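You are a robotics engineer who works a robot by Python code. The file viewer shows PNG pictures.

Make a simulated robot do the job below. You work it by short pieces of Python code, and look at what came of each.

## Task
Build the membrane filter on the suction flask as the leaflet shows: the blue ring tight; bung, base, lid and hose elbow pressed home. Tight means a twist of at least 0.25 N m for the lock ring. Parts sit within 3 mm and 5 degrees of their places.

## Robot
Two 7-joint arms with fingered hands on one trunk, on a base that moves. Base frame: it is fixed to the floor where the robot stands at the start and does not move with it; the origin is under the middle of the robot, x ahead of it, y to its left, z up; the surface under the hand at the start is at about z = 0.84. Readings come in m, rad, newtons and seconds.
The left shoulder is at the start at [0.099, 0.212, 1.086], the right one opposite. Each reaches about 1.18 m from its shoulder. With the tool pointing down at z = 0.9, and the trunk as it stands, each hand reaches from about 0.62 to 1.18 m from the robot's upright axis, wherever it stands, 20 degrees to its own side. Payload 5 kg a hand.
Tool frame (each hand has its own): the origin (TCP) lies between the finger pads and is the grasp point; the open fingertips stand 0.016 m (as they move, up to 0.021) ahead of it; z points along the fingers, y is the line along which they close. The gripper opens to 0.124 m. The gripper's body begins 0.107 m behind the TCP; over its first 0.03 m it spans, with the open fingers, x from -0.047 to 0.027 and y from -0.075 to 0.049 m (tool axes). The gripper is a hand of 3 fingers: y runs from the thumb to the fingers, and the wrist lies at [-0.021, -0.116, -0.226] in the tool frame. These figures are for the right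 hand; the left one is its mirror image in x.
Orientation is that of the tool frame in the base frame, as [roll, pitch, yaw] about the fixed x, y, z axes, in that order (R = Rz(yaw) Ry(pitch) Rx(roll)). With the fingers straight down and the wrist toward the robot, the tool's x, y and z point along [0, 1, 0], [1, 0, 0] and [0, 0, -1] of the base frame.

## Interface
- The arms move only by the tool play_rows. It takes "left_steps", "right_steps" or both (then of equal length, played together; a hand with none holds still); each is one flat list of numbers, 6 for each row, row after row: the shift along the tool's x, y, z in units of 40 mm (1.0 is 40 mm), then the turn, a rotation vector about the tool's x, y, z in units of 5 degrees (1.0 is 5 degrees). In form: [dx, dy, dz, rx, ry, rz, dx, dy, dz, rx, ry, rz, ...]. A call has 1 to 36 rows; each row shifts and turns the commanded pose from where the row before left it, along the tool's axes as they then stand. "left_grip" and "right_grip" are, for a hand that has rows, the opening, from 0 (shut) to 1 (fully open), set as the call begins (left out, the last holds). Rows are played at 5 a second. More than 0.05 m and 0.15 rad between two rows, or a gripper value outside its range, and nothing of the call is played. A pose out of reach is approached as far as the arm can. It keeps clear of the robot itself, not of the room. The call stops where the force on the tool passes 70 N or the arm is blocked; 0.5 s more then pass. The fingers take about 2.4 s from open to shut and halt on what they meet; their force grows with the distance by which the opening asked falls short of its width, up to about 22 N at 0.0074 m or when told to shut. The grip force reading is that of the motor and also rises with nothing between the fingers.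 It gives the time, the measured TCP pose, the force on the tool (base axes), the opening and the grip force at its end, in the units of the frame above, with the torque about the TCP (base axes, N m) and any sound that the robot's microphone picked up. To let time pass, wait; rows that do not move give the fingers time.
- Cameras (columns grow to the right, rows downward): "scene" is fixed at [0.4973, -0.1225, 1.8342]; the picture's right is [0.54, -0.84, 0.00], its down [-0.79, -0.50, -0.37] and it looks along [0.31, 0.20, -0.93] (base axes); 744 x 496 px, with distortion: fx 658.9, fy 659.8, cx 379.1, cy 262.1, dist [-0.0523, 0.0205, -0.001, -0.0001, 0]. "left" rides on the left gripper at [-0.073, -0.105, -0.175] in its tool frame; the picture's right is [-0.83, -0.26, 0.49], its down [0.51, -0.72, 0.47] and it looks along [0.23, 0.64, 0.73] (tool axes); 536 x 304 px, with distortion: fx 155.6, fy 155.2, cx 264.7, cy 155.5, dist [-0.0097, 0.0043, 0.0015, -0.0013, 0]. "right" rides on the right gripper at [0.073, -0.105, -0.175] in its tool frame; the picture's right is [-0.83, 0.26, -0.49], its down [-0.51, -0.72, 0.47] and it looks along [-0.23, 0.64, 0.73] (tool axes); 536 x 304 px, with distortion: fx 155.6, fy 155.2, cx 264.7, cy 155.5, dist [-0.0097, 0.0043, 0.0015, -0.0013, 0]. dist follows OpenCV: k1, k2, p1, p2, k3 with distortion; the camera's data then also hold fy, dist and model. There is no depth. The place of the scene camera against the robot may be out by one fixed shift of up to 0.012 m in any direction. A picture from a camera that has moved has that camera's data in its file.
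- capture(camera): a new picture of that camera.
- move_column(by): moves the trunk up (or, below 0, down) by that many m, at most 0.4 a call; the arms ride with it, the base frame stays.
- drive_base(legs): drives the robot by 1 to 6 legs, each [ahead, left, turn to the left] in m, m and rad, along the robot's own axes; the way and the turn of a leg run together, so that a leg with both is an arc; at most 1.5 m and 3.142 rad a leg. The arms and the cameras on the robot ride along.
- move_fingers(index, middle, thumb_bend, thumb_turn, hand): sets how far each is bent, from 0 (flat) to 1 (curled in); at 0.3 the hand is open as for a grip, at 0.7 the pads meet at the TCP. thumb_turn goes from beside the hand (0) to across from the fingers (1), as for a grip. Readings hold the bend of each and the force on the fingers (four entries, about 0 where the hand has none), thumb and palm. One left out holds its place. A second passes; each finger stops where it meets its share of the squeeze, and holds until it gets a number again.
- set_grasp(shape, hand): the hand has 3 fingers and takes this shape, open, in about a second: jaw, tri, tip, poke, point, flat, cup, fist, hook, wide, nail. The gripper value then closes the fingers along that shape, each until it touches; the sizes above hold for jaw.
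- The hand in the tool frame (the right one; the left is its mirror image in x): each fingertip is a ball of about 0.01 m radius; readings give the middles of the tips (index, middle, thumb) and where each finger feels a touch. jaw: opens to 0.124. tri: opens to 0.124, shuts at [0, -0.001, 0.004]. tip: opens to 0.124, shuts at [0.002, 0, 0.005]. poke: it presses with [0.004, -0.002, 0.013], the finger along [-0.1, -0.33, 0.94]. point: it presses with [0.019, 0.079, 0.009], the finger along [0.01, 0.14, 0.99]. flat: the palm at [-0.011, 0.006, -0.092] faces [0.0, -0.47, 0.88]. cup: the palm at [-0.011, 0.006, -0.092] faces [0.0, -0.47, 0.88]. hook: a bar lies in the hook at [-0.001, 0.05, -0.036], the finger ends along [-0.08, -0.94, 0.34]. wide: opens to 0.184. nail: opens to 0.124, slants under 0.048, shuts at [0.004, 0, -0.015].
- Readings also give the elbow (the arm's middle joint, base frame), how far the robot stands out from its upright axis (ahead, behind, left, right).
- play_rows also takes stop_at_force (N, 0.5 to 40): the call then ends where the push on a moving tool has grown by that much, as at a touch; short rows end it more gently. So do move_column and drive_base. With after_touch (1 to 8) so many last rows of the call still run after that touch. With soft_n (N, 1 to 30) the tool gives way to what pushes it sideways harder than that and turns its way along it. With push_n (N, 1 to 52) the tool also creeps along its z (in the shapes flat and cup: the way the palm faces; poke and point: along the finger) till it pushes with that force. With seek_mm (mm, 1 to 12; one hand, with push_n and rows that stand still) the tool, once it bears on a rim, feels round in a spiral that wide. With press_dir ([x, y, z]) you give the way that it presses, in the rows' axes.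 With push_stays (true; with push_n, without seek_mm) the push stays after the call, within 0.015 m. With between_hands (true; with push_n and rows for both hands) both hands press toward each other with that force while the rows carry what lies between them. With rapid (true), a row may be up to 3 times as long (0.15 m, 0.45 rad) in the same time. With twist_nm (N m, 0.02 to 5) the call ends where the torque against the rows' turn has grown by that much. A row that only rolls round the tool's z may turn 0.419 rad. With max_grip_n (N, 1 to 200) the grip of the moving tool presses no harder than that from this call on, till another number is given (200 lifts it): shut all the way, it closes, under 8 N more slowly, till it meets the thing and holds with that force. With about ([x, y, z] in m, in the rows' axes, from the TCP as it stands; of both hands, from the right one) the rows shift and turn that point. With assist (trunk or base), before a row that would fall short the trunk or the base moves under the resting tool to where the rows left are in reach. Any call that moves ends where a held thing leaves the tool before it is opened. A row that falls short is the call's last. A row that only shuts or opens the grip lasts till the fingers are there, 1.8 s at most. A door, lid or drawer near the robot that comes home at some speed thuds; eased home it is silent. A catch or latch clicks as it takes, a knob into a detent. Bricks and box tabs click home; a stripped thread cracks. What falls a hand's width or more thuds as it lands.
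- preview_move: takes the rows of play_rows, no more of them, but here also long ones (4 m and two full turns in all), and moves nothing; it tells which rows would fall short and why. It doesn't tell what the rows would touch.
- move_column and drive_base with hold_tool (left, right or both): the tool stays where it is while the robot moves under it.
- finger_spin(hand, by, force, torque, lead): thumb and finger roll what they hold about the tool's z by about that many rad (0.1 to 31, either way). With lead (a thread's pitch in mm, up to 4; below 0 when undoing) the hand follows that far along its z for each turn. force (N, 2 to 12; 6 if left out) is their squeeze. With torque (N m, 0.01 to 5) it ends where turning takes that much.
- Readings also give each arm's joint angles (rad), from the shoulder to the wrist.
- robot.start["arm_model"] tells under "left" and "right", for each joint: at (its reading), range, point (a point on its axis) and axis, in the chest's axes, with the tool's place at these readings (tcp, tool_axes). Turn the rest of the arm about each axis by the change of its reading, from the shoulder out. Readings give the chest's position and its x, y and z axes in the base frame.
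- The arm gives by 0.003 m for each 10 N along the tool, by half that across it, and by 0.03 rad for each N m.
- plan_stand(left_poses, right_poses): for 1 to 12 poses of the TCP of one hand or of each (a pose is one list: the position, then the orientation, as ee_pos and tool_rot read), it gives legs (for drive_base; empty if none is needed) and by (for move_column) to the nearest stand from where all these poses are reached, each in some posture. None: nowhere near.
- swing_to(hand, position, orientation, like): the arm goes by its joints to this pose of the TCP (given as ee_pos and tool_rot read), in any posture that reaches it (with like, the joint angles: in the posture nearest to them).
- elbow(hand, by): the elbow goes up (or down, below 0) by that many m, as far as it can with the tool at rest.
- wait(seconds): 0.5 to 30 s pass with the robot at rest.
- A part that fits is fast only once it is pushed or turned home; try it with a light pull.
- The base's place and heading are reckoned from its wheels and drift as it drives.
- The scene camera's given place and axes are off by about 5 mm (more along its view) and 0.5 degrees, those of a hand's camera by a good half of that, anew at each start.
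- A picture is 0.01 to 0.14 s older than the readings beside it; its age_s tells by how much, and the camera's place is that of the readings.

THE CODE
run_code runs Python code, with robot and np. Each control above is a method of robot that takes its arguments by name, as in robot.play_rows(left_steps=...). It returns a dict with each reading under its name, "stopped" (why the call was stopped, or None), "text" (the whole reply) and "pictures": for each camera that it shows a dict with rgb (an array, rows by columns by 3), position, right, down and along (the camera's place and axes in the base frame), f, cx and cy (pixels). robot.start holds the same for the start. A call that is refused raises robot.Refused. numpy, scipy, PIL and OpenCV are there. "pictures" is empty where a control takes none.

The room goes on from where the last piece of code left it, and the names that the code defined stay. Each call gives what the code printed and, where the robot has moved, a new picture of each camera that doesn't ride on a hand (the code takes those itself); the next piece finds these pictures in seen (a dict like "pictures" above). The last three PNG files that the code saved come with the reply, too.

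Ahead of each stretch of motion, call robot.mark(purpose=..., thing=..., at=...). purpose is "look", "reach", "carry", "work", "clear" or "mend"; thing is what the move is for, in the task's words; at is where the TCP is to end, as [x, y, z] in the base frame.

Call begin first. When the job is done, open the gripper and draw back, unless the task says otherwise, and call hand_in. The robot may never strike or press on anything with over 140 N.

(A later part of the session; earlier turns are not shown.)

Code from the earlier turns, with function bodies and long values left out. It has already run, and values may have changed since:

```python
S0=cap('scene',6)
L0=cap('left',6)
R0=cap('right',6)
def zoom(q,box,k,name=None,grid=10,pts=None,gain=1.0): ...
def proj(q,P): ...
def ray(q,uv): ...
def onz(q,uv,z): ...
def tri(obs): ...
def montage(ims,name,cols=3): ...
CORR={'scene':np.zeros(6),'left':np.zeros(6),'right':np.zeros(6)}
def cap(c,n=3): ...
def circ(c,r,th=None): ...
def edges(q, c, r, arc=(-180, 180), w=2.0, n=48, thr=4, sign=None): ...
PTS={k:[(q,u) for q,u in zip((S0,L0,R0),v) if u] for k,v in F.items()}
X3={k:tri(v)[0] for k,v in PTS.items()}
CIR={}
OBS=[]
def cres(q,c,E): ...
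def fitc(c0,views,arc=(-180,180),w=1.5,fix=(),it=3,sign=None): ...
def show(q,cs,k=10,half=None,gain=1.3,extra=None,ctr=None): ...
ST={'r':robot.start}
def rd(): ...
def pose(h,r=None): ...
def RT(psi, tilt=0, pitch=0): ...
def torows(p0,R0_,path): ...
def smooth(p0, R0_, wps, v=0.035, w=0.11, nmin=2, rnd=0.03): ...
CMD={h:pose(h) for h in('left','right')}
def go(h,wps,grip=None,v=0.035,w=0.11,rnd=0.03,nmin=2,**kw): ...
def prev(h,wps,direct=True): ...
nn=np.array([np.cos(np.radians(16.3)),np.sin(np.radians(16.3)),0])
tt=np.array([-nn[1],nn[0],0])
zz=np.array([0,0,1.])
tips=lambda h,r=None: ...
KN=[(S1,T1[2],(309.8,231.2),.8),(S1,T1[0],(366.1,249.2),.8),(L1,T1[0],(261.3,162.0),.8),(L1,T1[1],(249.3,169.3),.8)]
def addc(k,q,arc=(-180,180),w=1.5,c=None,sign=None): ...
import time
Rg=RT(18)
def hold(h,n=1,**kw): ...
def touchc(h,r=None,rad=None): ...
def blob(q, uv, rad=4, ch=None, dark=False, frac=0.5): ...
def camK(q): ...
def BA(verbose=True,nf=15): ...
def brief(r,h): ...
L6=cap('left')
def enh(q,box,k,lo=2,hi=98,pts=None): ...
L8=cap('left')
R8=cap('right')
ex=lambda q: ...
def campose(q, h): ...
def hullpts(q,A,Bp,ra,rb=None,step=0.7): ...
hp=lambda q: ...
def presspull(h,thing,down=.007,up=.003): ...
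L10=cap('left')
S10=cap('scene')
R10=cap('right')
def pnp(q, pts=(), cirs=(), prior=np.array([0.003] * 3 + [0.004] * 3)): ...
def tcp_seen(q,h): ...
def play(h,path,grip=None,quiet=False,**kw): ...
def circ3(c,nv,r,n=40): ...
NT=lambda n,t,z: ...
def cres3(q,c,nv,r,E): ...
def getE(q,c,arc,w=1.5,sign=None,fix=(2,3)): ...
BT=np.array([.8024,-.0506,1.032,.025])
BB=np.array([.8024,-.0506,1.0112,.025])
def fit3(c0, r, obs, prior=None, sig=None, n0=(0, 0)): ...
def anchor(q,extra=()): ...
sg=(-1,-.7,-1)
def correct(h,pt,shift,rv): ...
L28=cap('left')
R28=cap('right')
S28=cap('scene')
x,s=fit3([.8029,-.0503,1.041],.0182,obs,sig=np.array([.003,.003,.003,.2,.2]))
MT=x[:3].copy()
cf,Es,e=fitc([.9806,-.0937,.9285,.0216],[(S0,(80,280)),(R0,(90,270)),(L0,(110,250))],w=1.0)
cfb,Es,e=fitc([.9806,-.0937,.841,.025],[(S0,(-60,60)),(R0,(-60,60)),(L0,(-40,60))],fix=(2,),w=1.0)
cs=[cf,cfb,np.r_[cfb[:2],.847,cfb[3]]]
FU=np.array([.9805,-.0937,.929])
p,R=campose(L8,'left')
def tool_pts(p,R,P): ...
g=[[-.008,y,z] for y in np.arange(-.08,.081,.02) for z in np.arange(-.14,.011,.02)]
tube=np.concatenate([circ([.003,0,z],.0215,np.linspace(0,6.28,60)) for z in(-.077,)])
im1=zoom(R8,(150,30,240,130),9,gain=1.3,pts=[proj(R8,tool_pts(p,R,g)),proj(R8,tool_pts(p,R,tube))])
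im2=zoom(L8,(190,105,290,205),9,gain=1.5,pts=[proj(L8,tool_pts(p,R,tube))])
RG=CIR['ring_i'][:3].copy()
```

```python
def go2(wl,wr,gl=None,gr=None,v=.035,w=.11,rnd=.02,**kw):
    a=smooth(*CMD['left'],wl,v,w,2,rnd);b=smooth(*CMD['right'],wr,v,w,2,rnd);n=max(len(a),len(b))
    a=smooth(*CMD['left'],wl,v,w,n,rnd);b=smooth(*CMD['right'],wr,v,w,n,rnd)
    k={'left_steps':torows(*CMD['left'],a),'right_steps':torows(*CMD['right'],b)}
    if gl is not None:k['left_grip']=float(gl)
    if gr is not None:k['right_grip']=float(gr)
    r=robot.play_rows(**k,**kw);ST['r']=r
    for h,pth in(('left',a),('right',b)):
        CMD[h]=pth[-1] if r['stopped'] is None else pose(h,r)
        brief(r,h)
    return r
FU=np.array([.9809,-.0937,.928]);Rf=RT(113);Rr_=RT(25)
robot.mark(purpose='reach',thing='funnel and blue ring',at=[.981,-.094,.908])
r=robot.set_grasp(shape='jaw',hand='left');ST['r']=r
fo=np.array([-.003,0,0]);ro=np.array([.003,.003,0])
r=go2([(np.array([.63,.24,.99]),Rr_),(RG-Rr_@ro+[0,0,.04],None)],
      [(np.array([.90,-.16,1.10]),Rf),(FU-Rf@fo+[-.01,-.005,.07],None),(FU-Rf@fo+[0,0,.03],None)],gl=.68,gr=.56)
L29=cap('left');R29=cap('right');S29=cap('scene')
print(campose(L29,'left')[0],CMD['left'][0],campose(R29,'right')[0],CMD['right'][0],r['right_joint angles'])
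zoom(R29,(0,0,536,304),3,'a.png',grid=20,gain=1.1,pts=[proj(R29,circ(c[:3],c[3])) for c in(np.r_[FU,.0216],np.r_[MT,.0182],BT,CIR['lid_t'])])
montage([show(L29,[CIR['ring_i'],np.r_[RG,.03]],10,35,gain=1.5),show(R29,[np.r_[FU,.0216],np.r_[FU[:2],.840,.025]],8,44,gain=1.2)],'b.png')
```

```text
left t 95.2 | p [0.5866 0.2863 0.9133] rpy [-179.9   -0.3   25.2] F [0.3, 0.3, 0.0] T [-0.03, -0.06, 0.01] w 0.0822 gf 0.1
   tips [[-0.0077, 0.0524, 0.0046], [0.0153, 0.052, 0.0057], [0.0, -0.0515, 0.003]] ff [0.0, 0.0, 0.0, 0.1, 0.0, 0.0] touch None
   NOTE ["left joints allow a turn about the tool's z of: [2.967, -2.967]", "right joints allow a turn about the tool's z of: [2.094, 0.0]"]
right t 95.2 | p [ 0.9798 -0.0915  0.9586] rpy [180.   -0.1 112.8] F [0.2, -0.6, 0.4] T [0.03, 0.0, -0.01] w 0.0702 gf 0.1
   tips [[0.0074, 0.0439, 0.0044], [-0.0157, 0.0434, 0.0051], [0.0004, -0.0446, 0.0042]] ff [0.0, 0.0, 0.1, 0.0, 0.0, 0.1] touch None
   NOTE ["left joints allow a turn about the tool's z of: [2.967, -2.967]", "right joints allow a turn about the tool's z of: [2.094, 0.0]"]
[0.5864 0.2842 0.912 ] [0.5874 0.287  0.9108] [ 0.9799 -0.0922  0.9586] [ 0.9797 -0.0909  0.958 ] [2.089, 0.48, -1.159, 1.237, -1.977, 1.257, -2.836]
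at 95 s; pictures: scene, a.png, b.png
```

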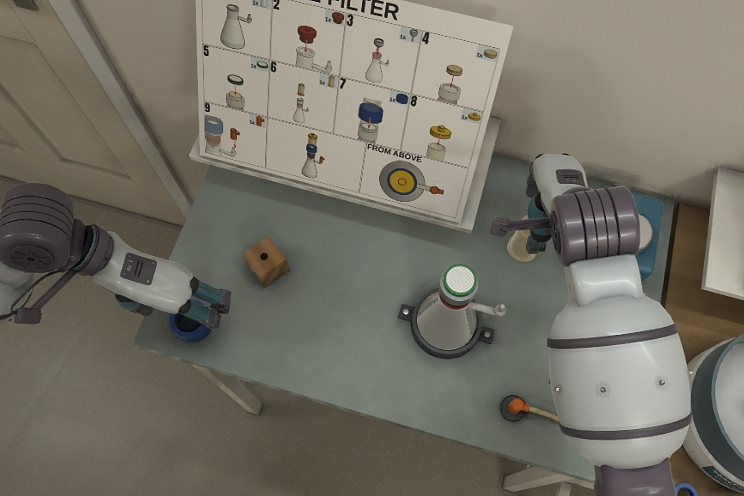

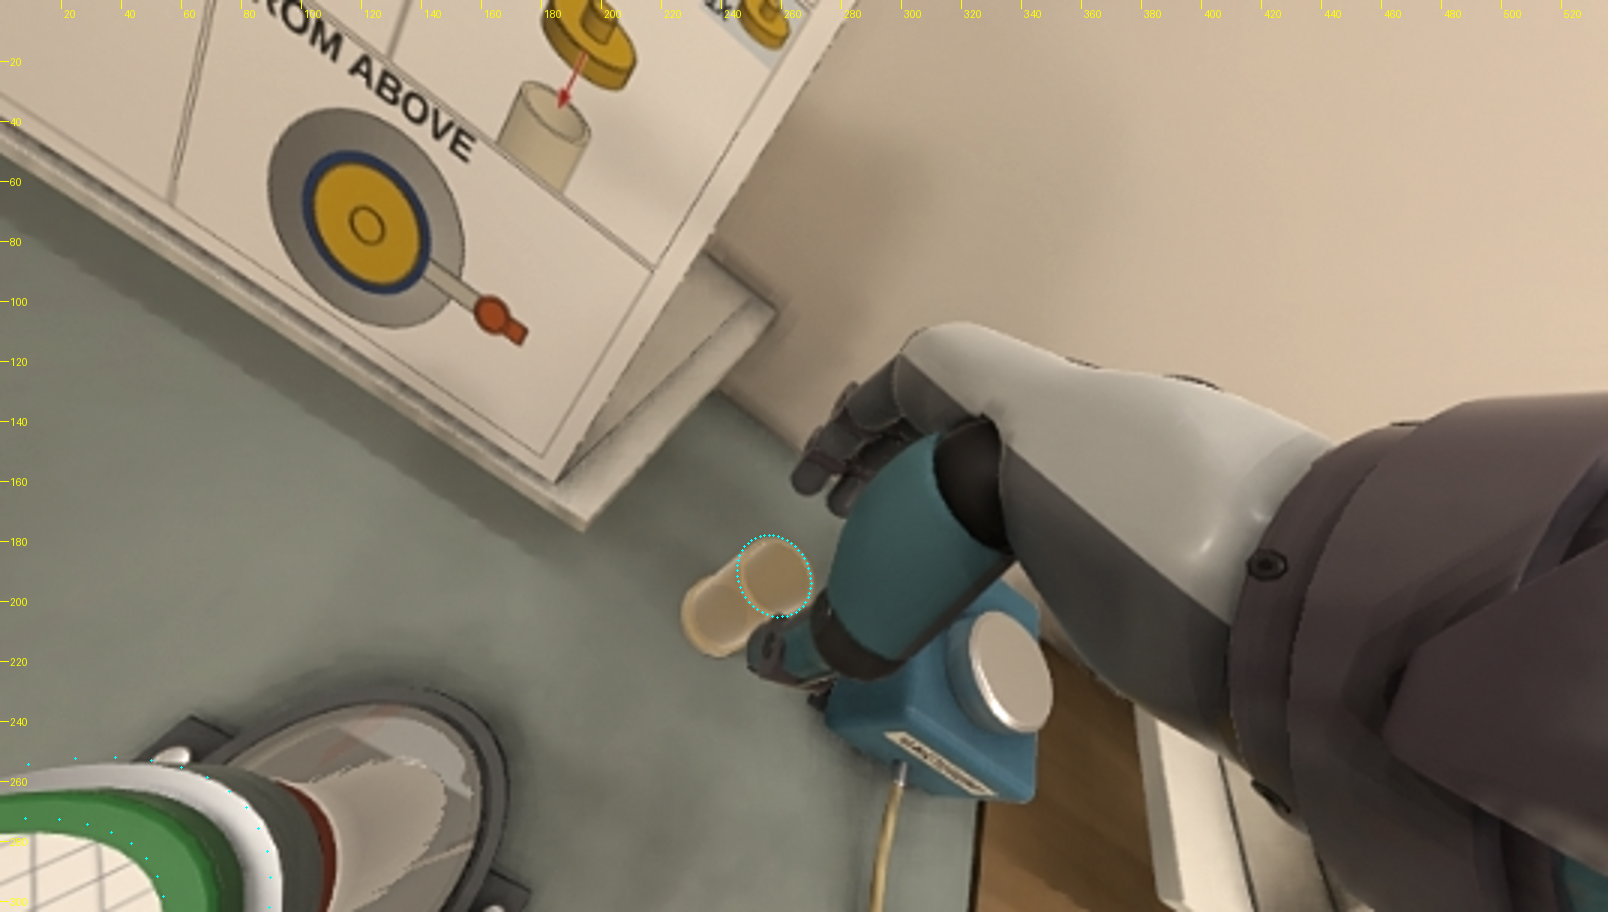

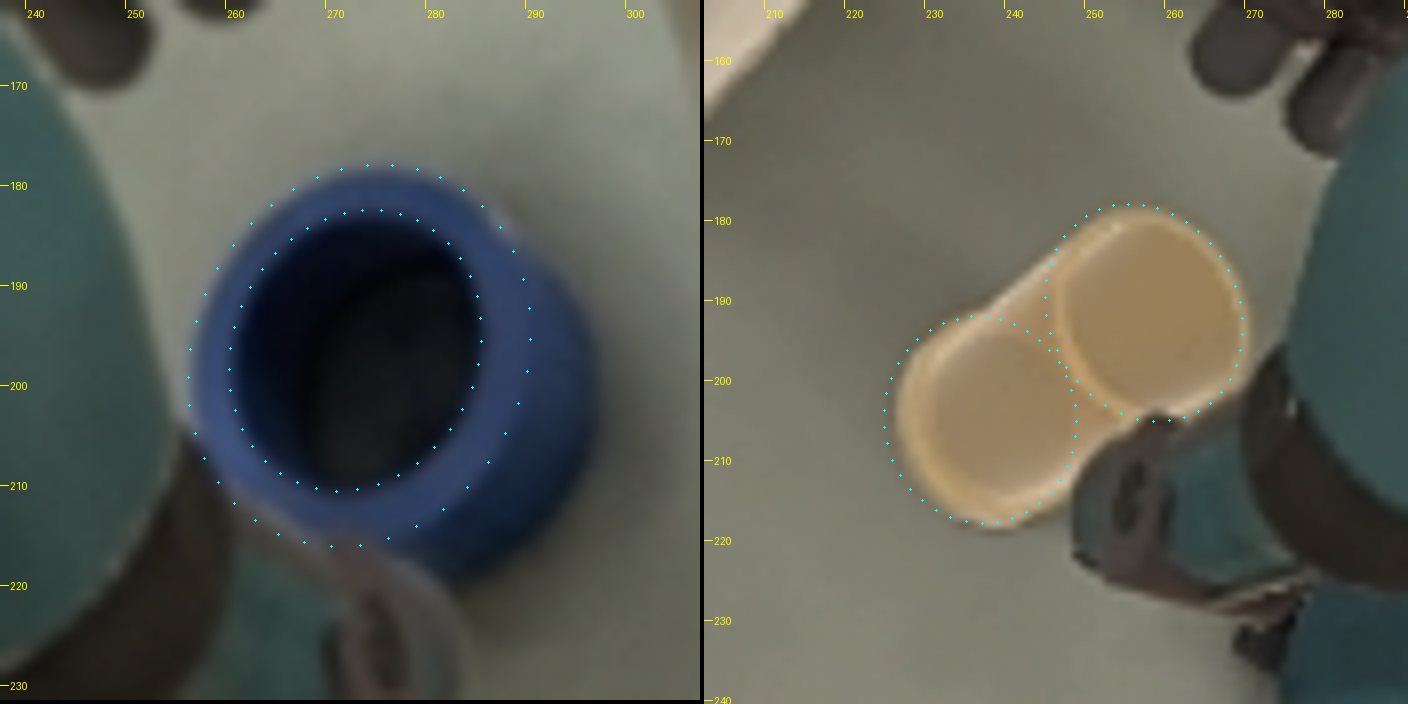

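```python
pr,Rr=campose(R29,'right');TR=pr+np.array(r['right_fingertips'])@Rr.T
montage([zoom(R29,(170,145,215,190),14,pts=[proj(R29,[X3['ledR'],X3['brdR']])]),zoom(R29,(250,140,295,185),14,gain=1.5,pts=[proj(R29,TR)])],'a.png')
zoom(R29,(0,224,190,304),10,'b.png',gain=1.1,pts=[proj(R29,[X3['scrL'],X3['scrR']])])
```

```text
at 95 s; pictures: a.png, b.png
```

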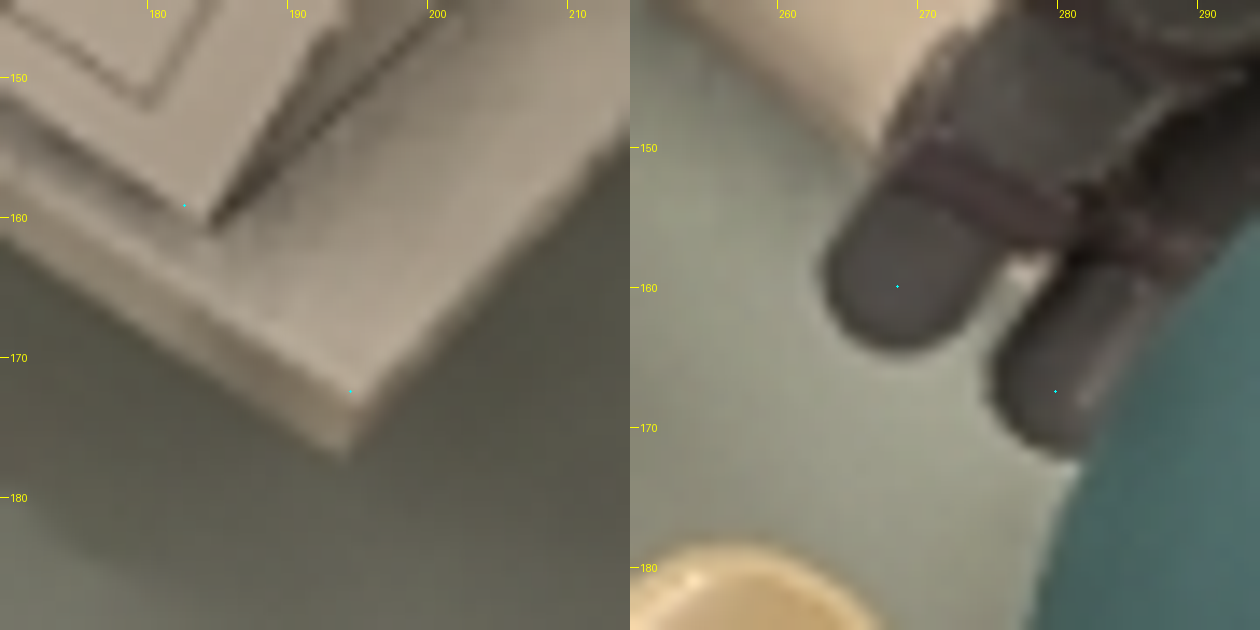

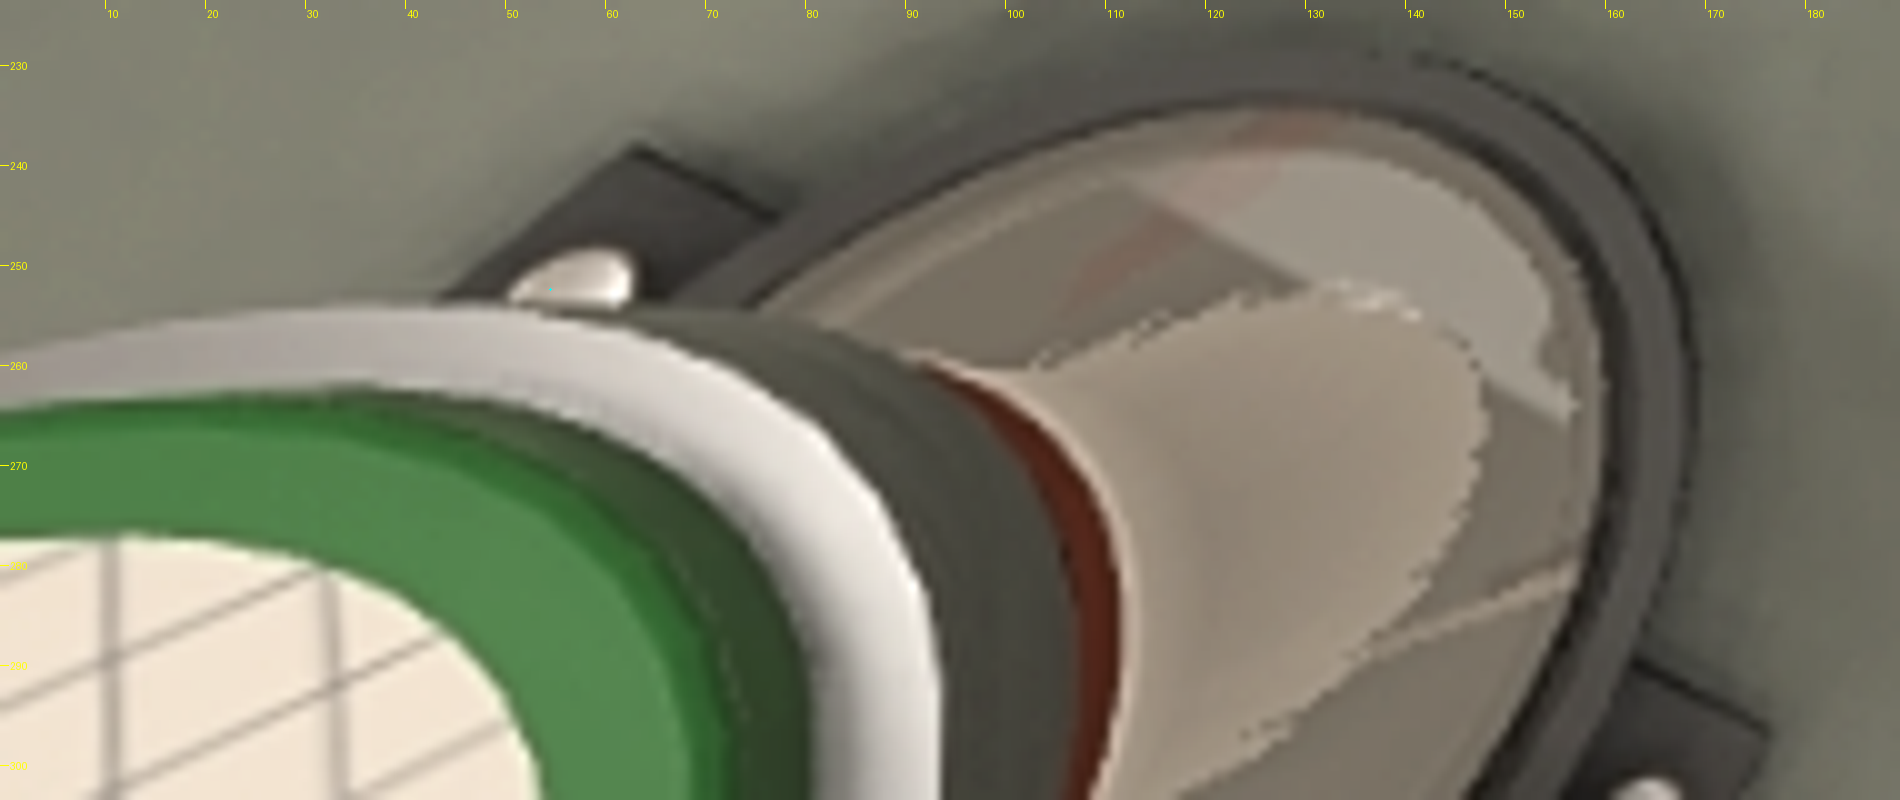

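```python
VS=np.array([.001]*3+[.0015]*3)
PTS['ledR'].append((R29,(195.2,173.2)));PTS['brdR'].append((R29,(184.2,161)));PTS['scrL'].append((R29,(56.3,252)))
PTS.pop('ledL');PTS.pop('flask');PTS.pop('fun');PTS.pop('ring')
KN+=[(R29,TR[0],(268.6,159.3),.6),(R29,TR[1],(280.0,167.3),.6)]
CIR['fun_t']=np.r_[FU,.0216];CIR['BT']=BT.copy();CIR['MT']=np.r_[MT,.0182];CIR['BB']=BB.copy()
for q,arc in((S0,(80,280)),(R0,(90,270)),(L0,(110,250)),(R29,(140,290))): print('fun',addc('fun_t',q,arc,w=1.2))
for q in(S10,R10): print('BT',addc('BT',q,w=1.2))
for q in(S28,R28): print('MT',addc('MT',q,w=1.2,sign=sg))
print('MT',addc('MT',L28,(0,120),w=1.2,sign=sg))
for k,w_,s_ in(('MT',7,sg),('BT',4,(-1,-1,-1))):
    c=CIR[k];E=edges(R29,c[:3],c[3],(-70,70),w=w_,n=120,sign=s_,thr=12);print(k,len(E),cres(R29,c,E).round(1));OBS.append((k,R29,E))
print('ring',addc('ring_i',L29,w=1.5),addc('ring_i',L10,w=1.5))
t=time.time();BA(False);print(time.time()-t)
print(CORR)
for k in CIR:print(k,CIR[k],[round(float(np.sqrt(np.mean(cres(q,CIR[k],E)**2))),2) for kk,q,E in OBS if kk==k])
for k in('nip','elb','lid','scrL','scrR'):print(k,X3[k])
print(tcp_seen(L29,'left')[0],tcp_seen(R29,'right')[0],R29['d'])
```

```text
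fun (array([ 0.9802, -0.0939,  0.928 ,  0.022 ]), [0.1])
fun (array([ 0.9827, -0.0933,  0.928 ,  0.0216]), [0.15])
fun (array([ 0.9811, -0.0923,  0.928 ,  0.0221]), [0.04])
fun (array([ 0.9811, -0.0954,  0.928 ,  0.0218]), [0.07])
BT (array([ 0.8024, -0.0506,  1.032 ,  0.025 ]), [0.09])
BT (array([ 0.8021, -0.051 ,  1.032 ,  0.0249]), [0.11])
MT (array([ 0.8039, -0.0502,  1.0412,  0.0181]), [0.13])
MT (array([ 0.8032, -0.0509,  1.0412,  0.0183]), [0.1])
MT (array([ 0.804 , -0.0499,  1.0412,  0.018 ]), [0.08])
MT 19 [-1.5 -2.1 -2.6 -2.9 -3.4 -3.7 -3.9 -4.3 -4.3 -4.5 -4.7 -4.8 -4.7 -4.8 -4.8 -4.7 -4.9 -5.  -4.9]
BT 25 [ 4.   3.9  3.6  3.4  3.2  2.6  2.5  2.2  1.6  1.6  1.1  0.5  0.4  0.1 -0.4 -0.7 -0.9 -1.3  3.  -1.3 -2.1 -2.3 -2.3 -2.3 -2.7]
ring (array([0.5908, 0.2861, 0.8708, 0.0219]), [0.09]) (array([0.5914, 0.2855, 0.8708, 0.0222]), [0.08])
27.514058589935303
{'scene': array([-0.0036, -0.0068, -0.0039, -0.002 , -0.003 , -0.0039]), 'left': array([ 0.0002,  0.0001,  0.0001,  0.0016, -0.0001,  0.003 ]), 'right': array([-0.0021,  0.0036, -0.0065,  0.0026,  0.0015,  0.0023])}
base_t [0.7313 0.2387 0.923  0.0251] [0.13, 0.11, 0.12, 0.39]
memb_i [0.8544 0.0681 0.8488 0.0181] [0.17, 0.15, 0.17, 0.21, 0.16, 0.7]
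disc_t [0.7687 0.3676 0.8512 0.0176] [0.23, 0.12, 0.19]
ring_i [0.5915 0.2857 0.8702 0.0221] [0.18, 0.18, 0.12, 0.1]
lid_t [ 0.8512 -0.2603  0.8531  0.0256] [0.15, 0.15, 0.11]
bung_t [ 0.8036 -0.0515  0.9993  0.0229] [0.07, 0.13, 0.05]
fun_t [ 0.9812 -0.094   0.9276  0.0217] [0.18, 0.27, 0.14, 0.1]
BT [ 0.8025 -0.0507  1.0317  0.025 ] [0.09, 0.12, 0.93]
MT [ 0.8035 -0.0504  1.0423  0.0181] [0.13, 0.13, 0.09, 0.08]
BB [ 0.8024 -0.0506  1.0112  0.025 ] []
nip [ 0.8206 -0.1149  0.9873]
elb [ 0.7417 -0.2026  0.8801]
lid [ 0.8513 -0.2602  0.8634]
scrL [0.7846 0.012  0.8475]
scrR [ 0.8201 -0.1151  0.8484]
[0.5862 0.2843 0.9124] [ 0.9793 -0.0916  0.9586] [-0.0006 -0.0003 -0.0003  0.0003  0.0006  0.0003]
at 95 s; pictures: none, as the robot has not moved
```

```python
MT=CIR['MT'][:3].copy();BT=CIR['BT'].copy();FU=CIR['fun_t'][:3].copy();RG=CIR['ring_i'][:3].copy()
CMD['left']=(np.array([.5863,.2847,.9124]),RT(25.15));CMD['right']=(np.array([.9795,-.0918,.9586]),RT(112.85))
ro=np.array([.0025,.003,0]);fo=np.array([-.0025,.0014,0])
tl=RG-Rr_@ro;tl[2]=.8685;tr=FU-Rf@fo;tr[2]=.906
r=go2([(tl+.02*zz,Rr_),(tl,None)],[(tr+.03*zz,Rf),(tr,None)],v=.018,rnd=.008)
L30=cap('left');R30=cap('right')
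pl,Rl=campose(L30,'left');pr,Rr=campose(R30,'right')
c1,Es,e=fitc(CIR['ring_i'],[(L30,(0,170))],fix=(2,3),w=2);print(c1,e,Rl.T@(c1[:3]-pl))
cb=np.r_[FU[:2],.8405,.0248]
c2,Es,e=fitc(cb,[(R30,(-80,20))],fix=(2,3),w=2);print(c2,e,Rr.T@(c2[:3]-pr),r['right_joint angles'])
montage([show(L30,[c1],10,35,gain=1.6,extra=[proj(L30,tips('left'))]),show(R30,[CIR['fun_t'],cb],8,44,gain=1.2,extra=[proj(R30,tips('right'))])],'b.png')
```

```text
left t 96.5 | p [0.5893 0.2904 0.869 ] rpy [-179.9   -0.2   25.2] F [0.8, -0.8, -0.6] T [0.0, 0.0, 0.0] w 0.0822 gf 0.0
   tips [[-0.0077, 0.0524, 0.0046], [0.0153, 0.052, 0.0057], [0.0, -0.0515, 0.003]] ff [0.1, 0.1, 0.1, 0.0, 0.0, 0.1] touch None
   NOTE ["left joints allow a turn about the tool's z of: [2.967, -2.793]", "right joints allow a turn about the tool's z of: [2.094, 0.0]"]
right t 96.5 | p [ 0.9789 -0.0943  0.905 ] rpy [180.   -0.1 112.8] F [0.4, -0.9, 0.5] T [0.0, 0.01, 0.01] w 0.0702 gf 0.1
   tips [[0.0074, 0.0439, 0.0044], [-0.0157, 0.0434, 0.0051], [0.0004, -0.0446, 0.0042]] ff [0.1, 0.1, 0.0, 0.1, 0.1, 0.0] touch None
   NOTE ["left joints allow a turn about the tool's z of: [2.967, -2.793]", "right joints allow a turn about the tool's z of: [2.094, 0.0]"]
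[0.592  0.2868 0.8702 0.0221] [0.09] [ 0.0029  0.0039 -0.0014]
[ 0.9841 -0.0938  0.8405  0.0248] [0.53] [-0.0017  0.0033  0.0648] [2.03, 0.496, -1.18, 1.255, -2.005, 1.197, -2.826]
at 97 s; pictures: scene, b.png
```

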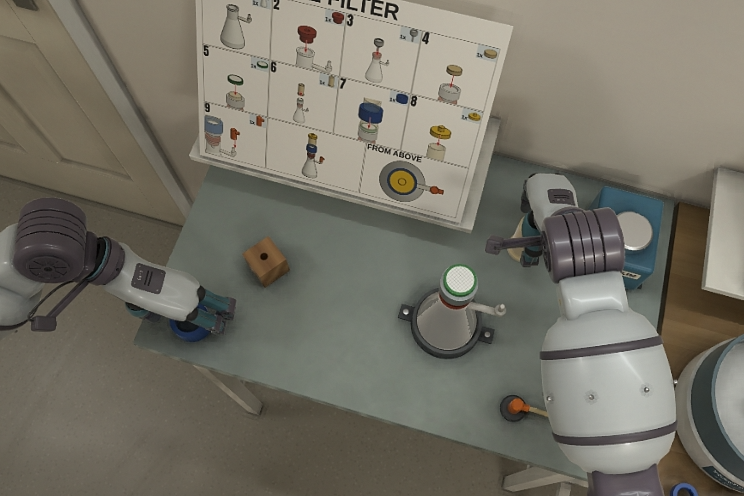

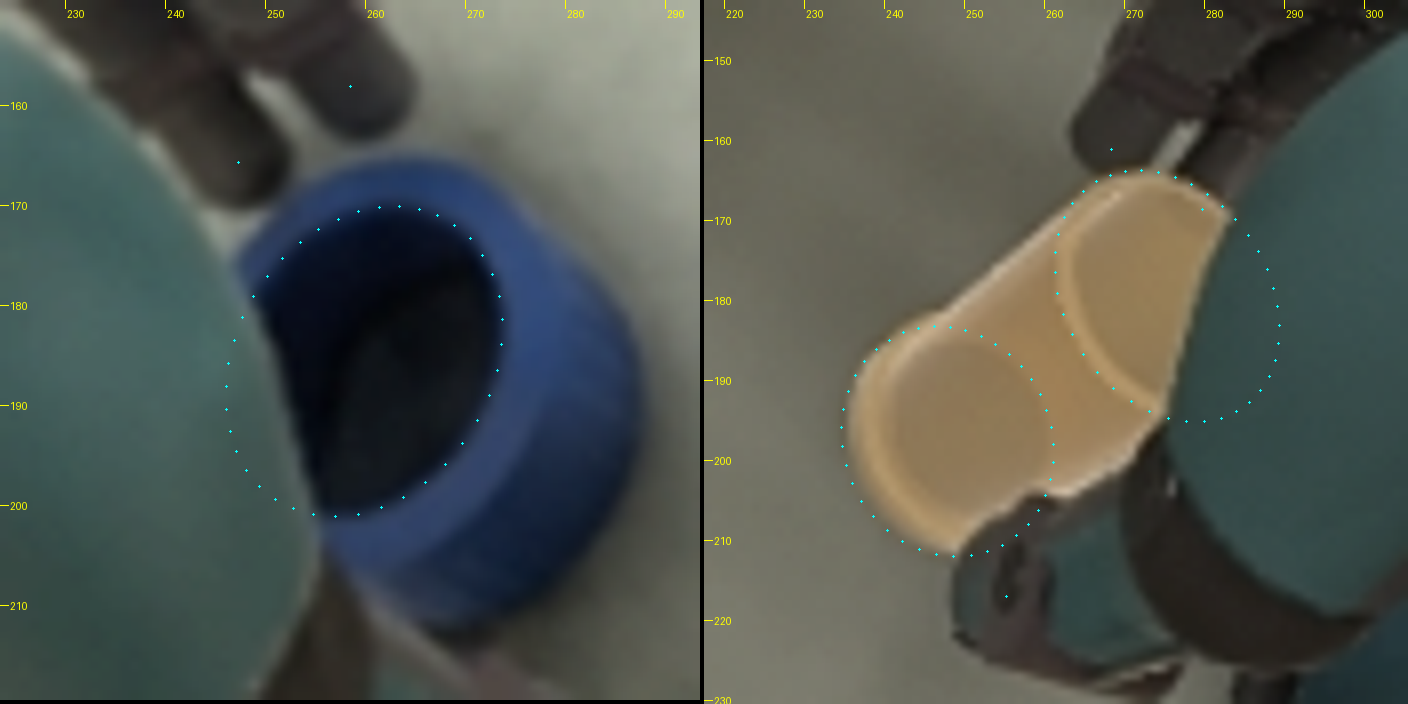

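```python
z6=[0.]*6
r=robot.play_rows(left_steps=z6*8,right_steps=z6*8,left_grip=0,right_grip=0,max_grip_n=12);ST['r']=r
brief(r,'left');brief(r,'right')
for h in('left','right'):
    try: print(h,touchc(h))
    except Exception as e_: print(h,e_)
L31=cap('left');R31=cap('right')
montage([show(L31,[c1],10,35,gain=1.6),show(R31,[CIR['fun_t'],cb],8,44,gain=1.2)],'b.png')
```

```text
left t 99.9 | p [0.5896 0.2903 0.8687] rpy [-179.9   -0.2   25.2] F [0.08, -0.24, 0.07] T [0.0, -0.04, 0.0] w 0.0519 gf 11.3
   tips [[-0.0084, 0.0355, 0.0049], [0.0158, 0.0348, 0.0056], [-0.0002, -0.0381, 0.0021]] ff [7.0, 3.9, 0.1, 0.0, 11.1, 0.1] touch [[-0.0071, 0.028, 0.0048], [0.0131, 0.0276, 0.0041], [0.002, -0.0301, 0.0027]]
   NOTE ["left joints allow a turn about the tool's z of: [2.967, -2.793]", "right joints allow a turn about the tool's z of: [2.094, 0.0]"]
right t 99.9 | p [ 0.9791 -0.0942  0.9052] rpy [180.   -0.1 112.8] F [-0.02, 0.06, 0.0] T [0.04, 0.03, 0.0] w 0.0338 gf 11.0
   tips [[0.0094, 0.0258, 0.0054], [-0.0163, 0.0247, 0.0051], [0.0004, -0.0323, 0.0038]] ff [7.6, 3.2, 0.1, 0.0, 11.2, 0.1] touch [[0.005, 0.019, 0.0044], [-0.0113, 0.0183, 0.0048], [0.0015, -0.0227, 0.0037]]
   NOTE ["left joints allow a turn about the tool's z of: [2.967, -2.793]", "right joints allow a turn about the tool's z of: [2.094, 0.0]"]
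left [ 0.0024 -0.0003  0.0298]
right [-0.0023 -0.0014  0.0216]
at 100 s; pictures: scene, b.png
```

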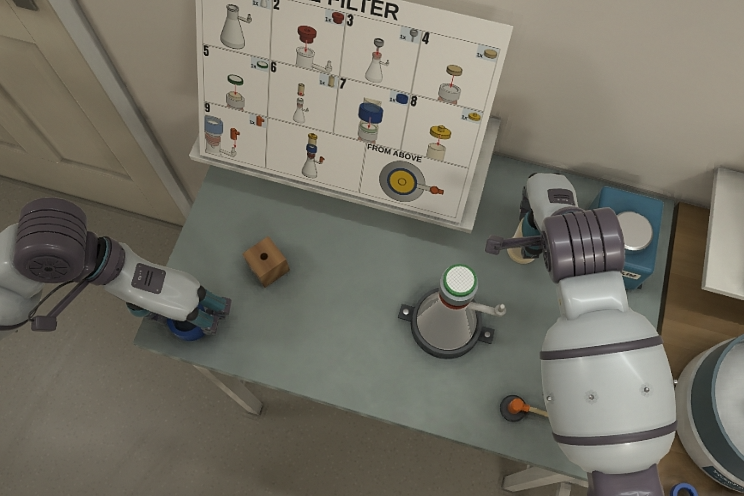

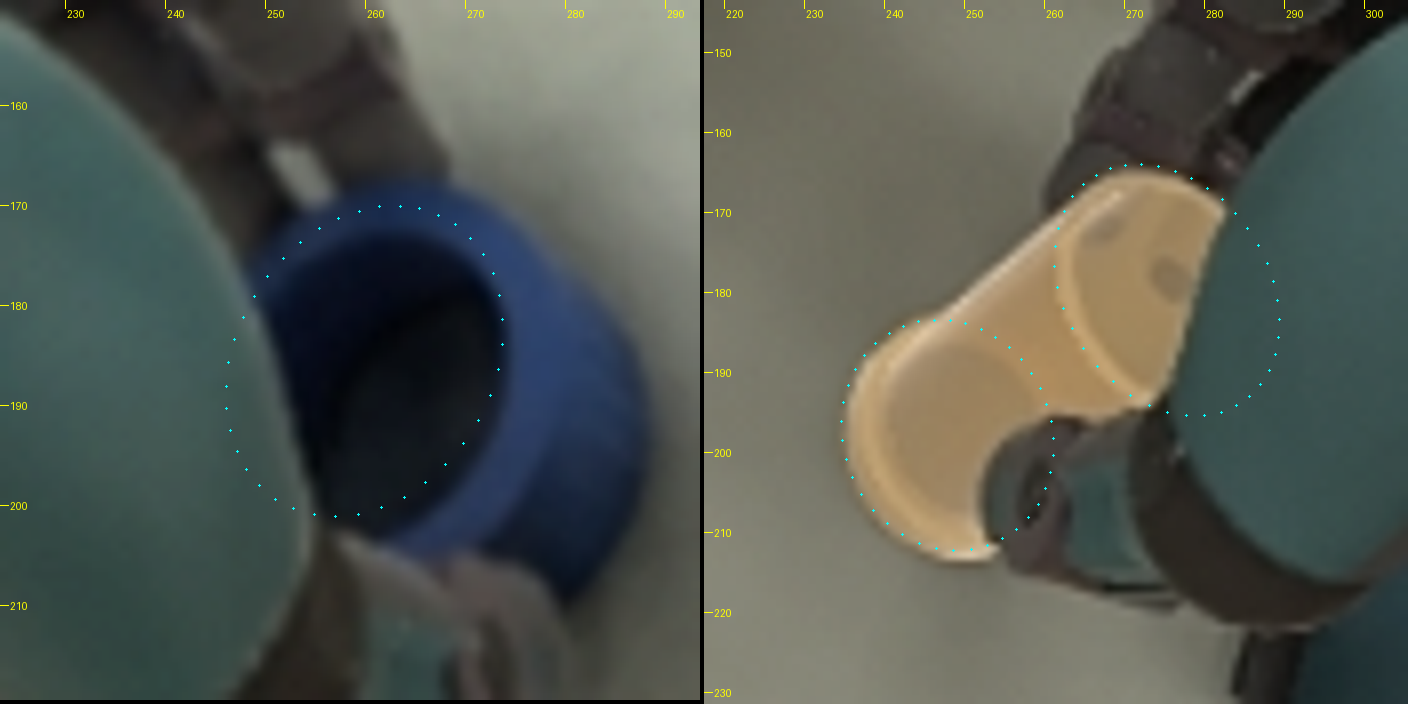

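```python
fo=np.array([-.0023,-.0014,0]);ro=np.array([.0024,-.0003,0])
hv=MT-Rf@fo;hv[2]=1.116
robot.mark(purpose='carry',thing='funnel',at=[hv[0],hv[1],1.10])
pl=CMD['left'][0];pr=CMD['right'][0]
r=go2([(pl+.04*zz,None),(NT(.72,.03,1.0),Rg),(NT(.768,-.09,1.065),None)],
      [(pr+.05*zz,None),(np.array([.94,-.09,1.125]),None),(hv+[.03,-.005,.015],None),(hv,None)],v=.03)
L32=cap('left');R32=cap('right');S32=cap('scene')
pr,Rr=campose(R32,'right');fb=pr+Rr@(fo+[0,0,.0648]);ft=fb+[0,0,.0871];print(pr,fb,touchc('right'),touchc('left'))
cs=[np.r_[fb,.025],np.r_[ft,.0217],BT,BB]
montage([show(L32,cs,8,40,gain=1.3),show(S32,cs,8,40,gain=1.3),show(R32,cs,8,40,gain=1.2)],'a.png')
```

```text
left t 103.4 | p [0.7635 0.1301 1.0618] rpy [-179.7   -0.1   17.8] F [1.1, 0.1, -0.5] T [0.01, 0.0, -0.05] w 0.0518 gf 12.3
   tips [[-0.0084, 0.0355, 0.0049], [0.0158, 0.0348, 0.0056], [-0.0002, -0.0381, 0.0021]] ff [7.0, 3.9, 0.1, 0.1, 11.1, 0.0] touch [[-0.0067, 0.0279, 0.0046], [0.0128, 0.0278, 0.0042], [0.002, -0.0304, 0.0032]]
   NOTE ["left joints allow a turn about the tool's z of: [2.269, -3.665]", "right joints allow a turn about the tool's z of: [2.618, -0.349]"]
right t 103.4 | p [ 0.8055 -0.0474  1.1168] rpy [-179.9    0.1  113.2] F [-0.2, 0.1, 0.1] T [0.01, -0.01, -0.01] w 0.0346 gf 11.8
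   tips [[0.0091, 0.025, 0.0047], [-0.0149, 0.0244, 0.0051], [0.0004, -0.0323, 0.0038]] ff [8.3, 4.5, 0.0, 0.1, 12.4, 0.0] touch [[0.006, 0.0193, 0.0046], [-0.0115, 0.0186, 0.0047], [0.0009, -0.0226, 0.0035]]
   NOTE ["left joints allow a turn about the tool's z of: [2.269, -3.665]", "right joints allow a turn about the tool's z of: [2.618, -0.349]"]
[ 0.8044 -0.0475  1.1161] [ 0.8038 -0.0504  1.0513] [-0.002  -0.001   0.0218] [ 0.0029 -0.0005  0.0299]
at 103 s; pictures: scene, a.png
```

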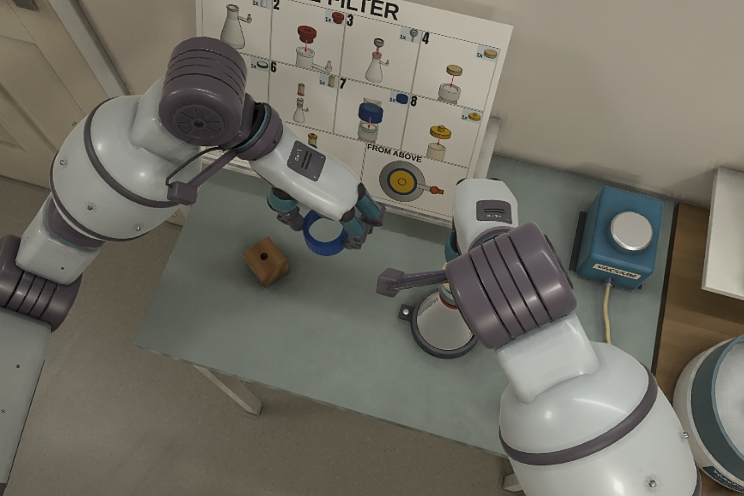

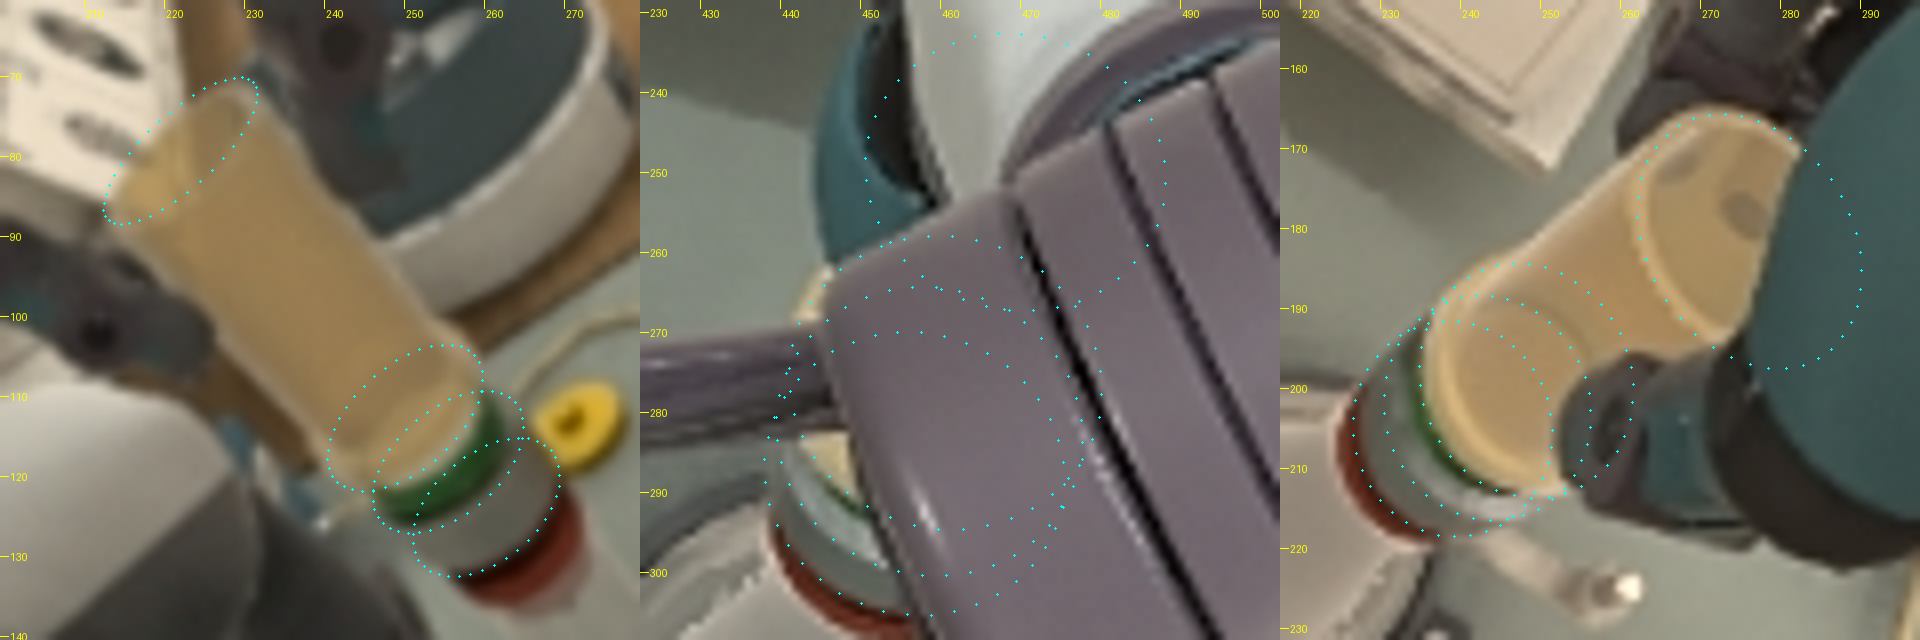

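```python
montage([enh(L32,(205,62,280,137),13),enh(R32,(218,158,293,233),13)],'a.png')
montage([enh(R30,(228,175,268,215),16),enh(R31,(228,175,268,215),16),enh(R32,(228,175,268,215),16)],'b.png')
```

```text
at 103 s; pictures: a.png, b.png
```

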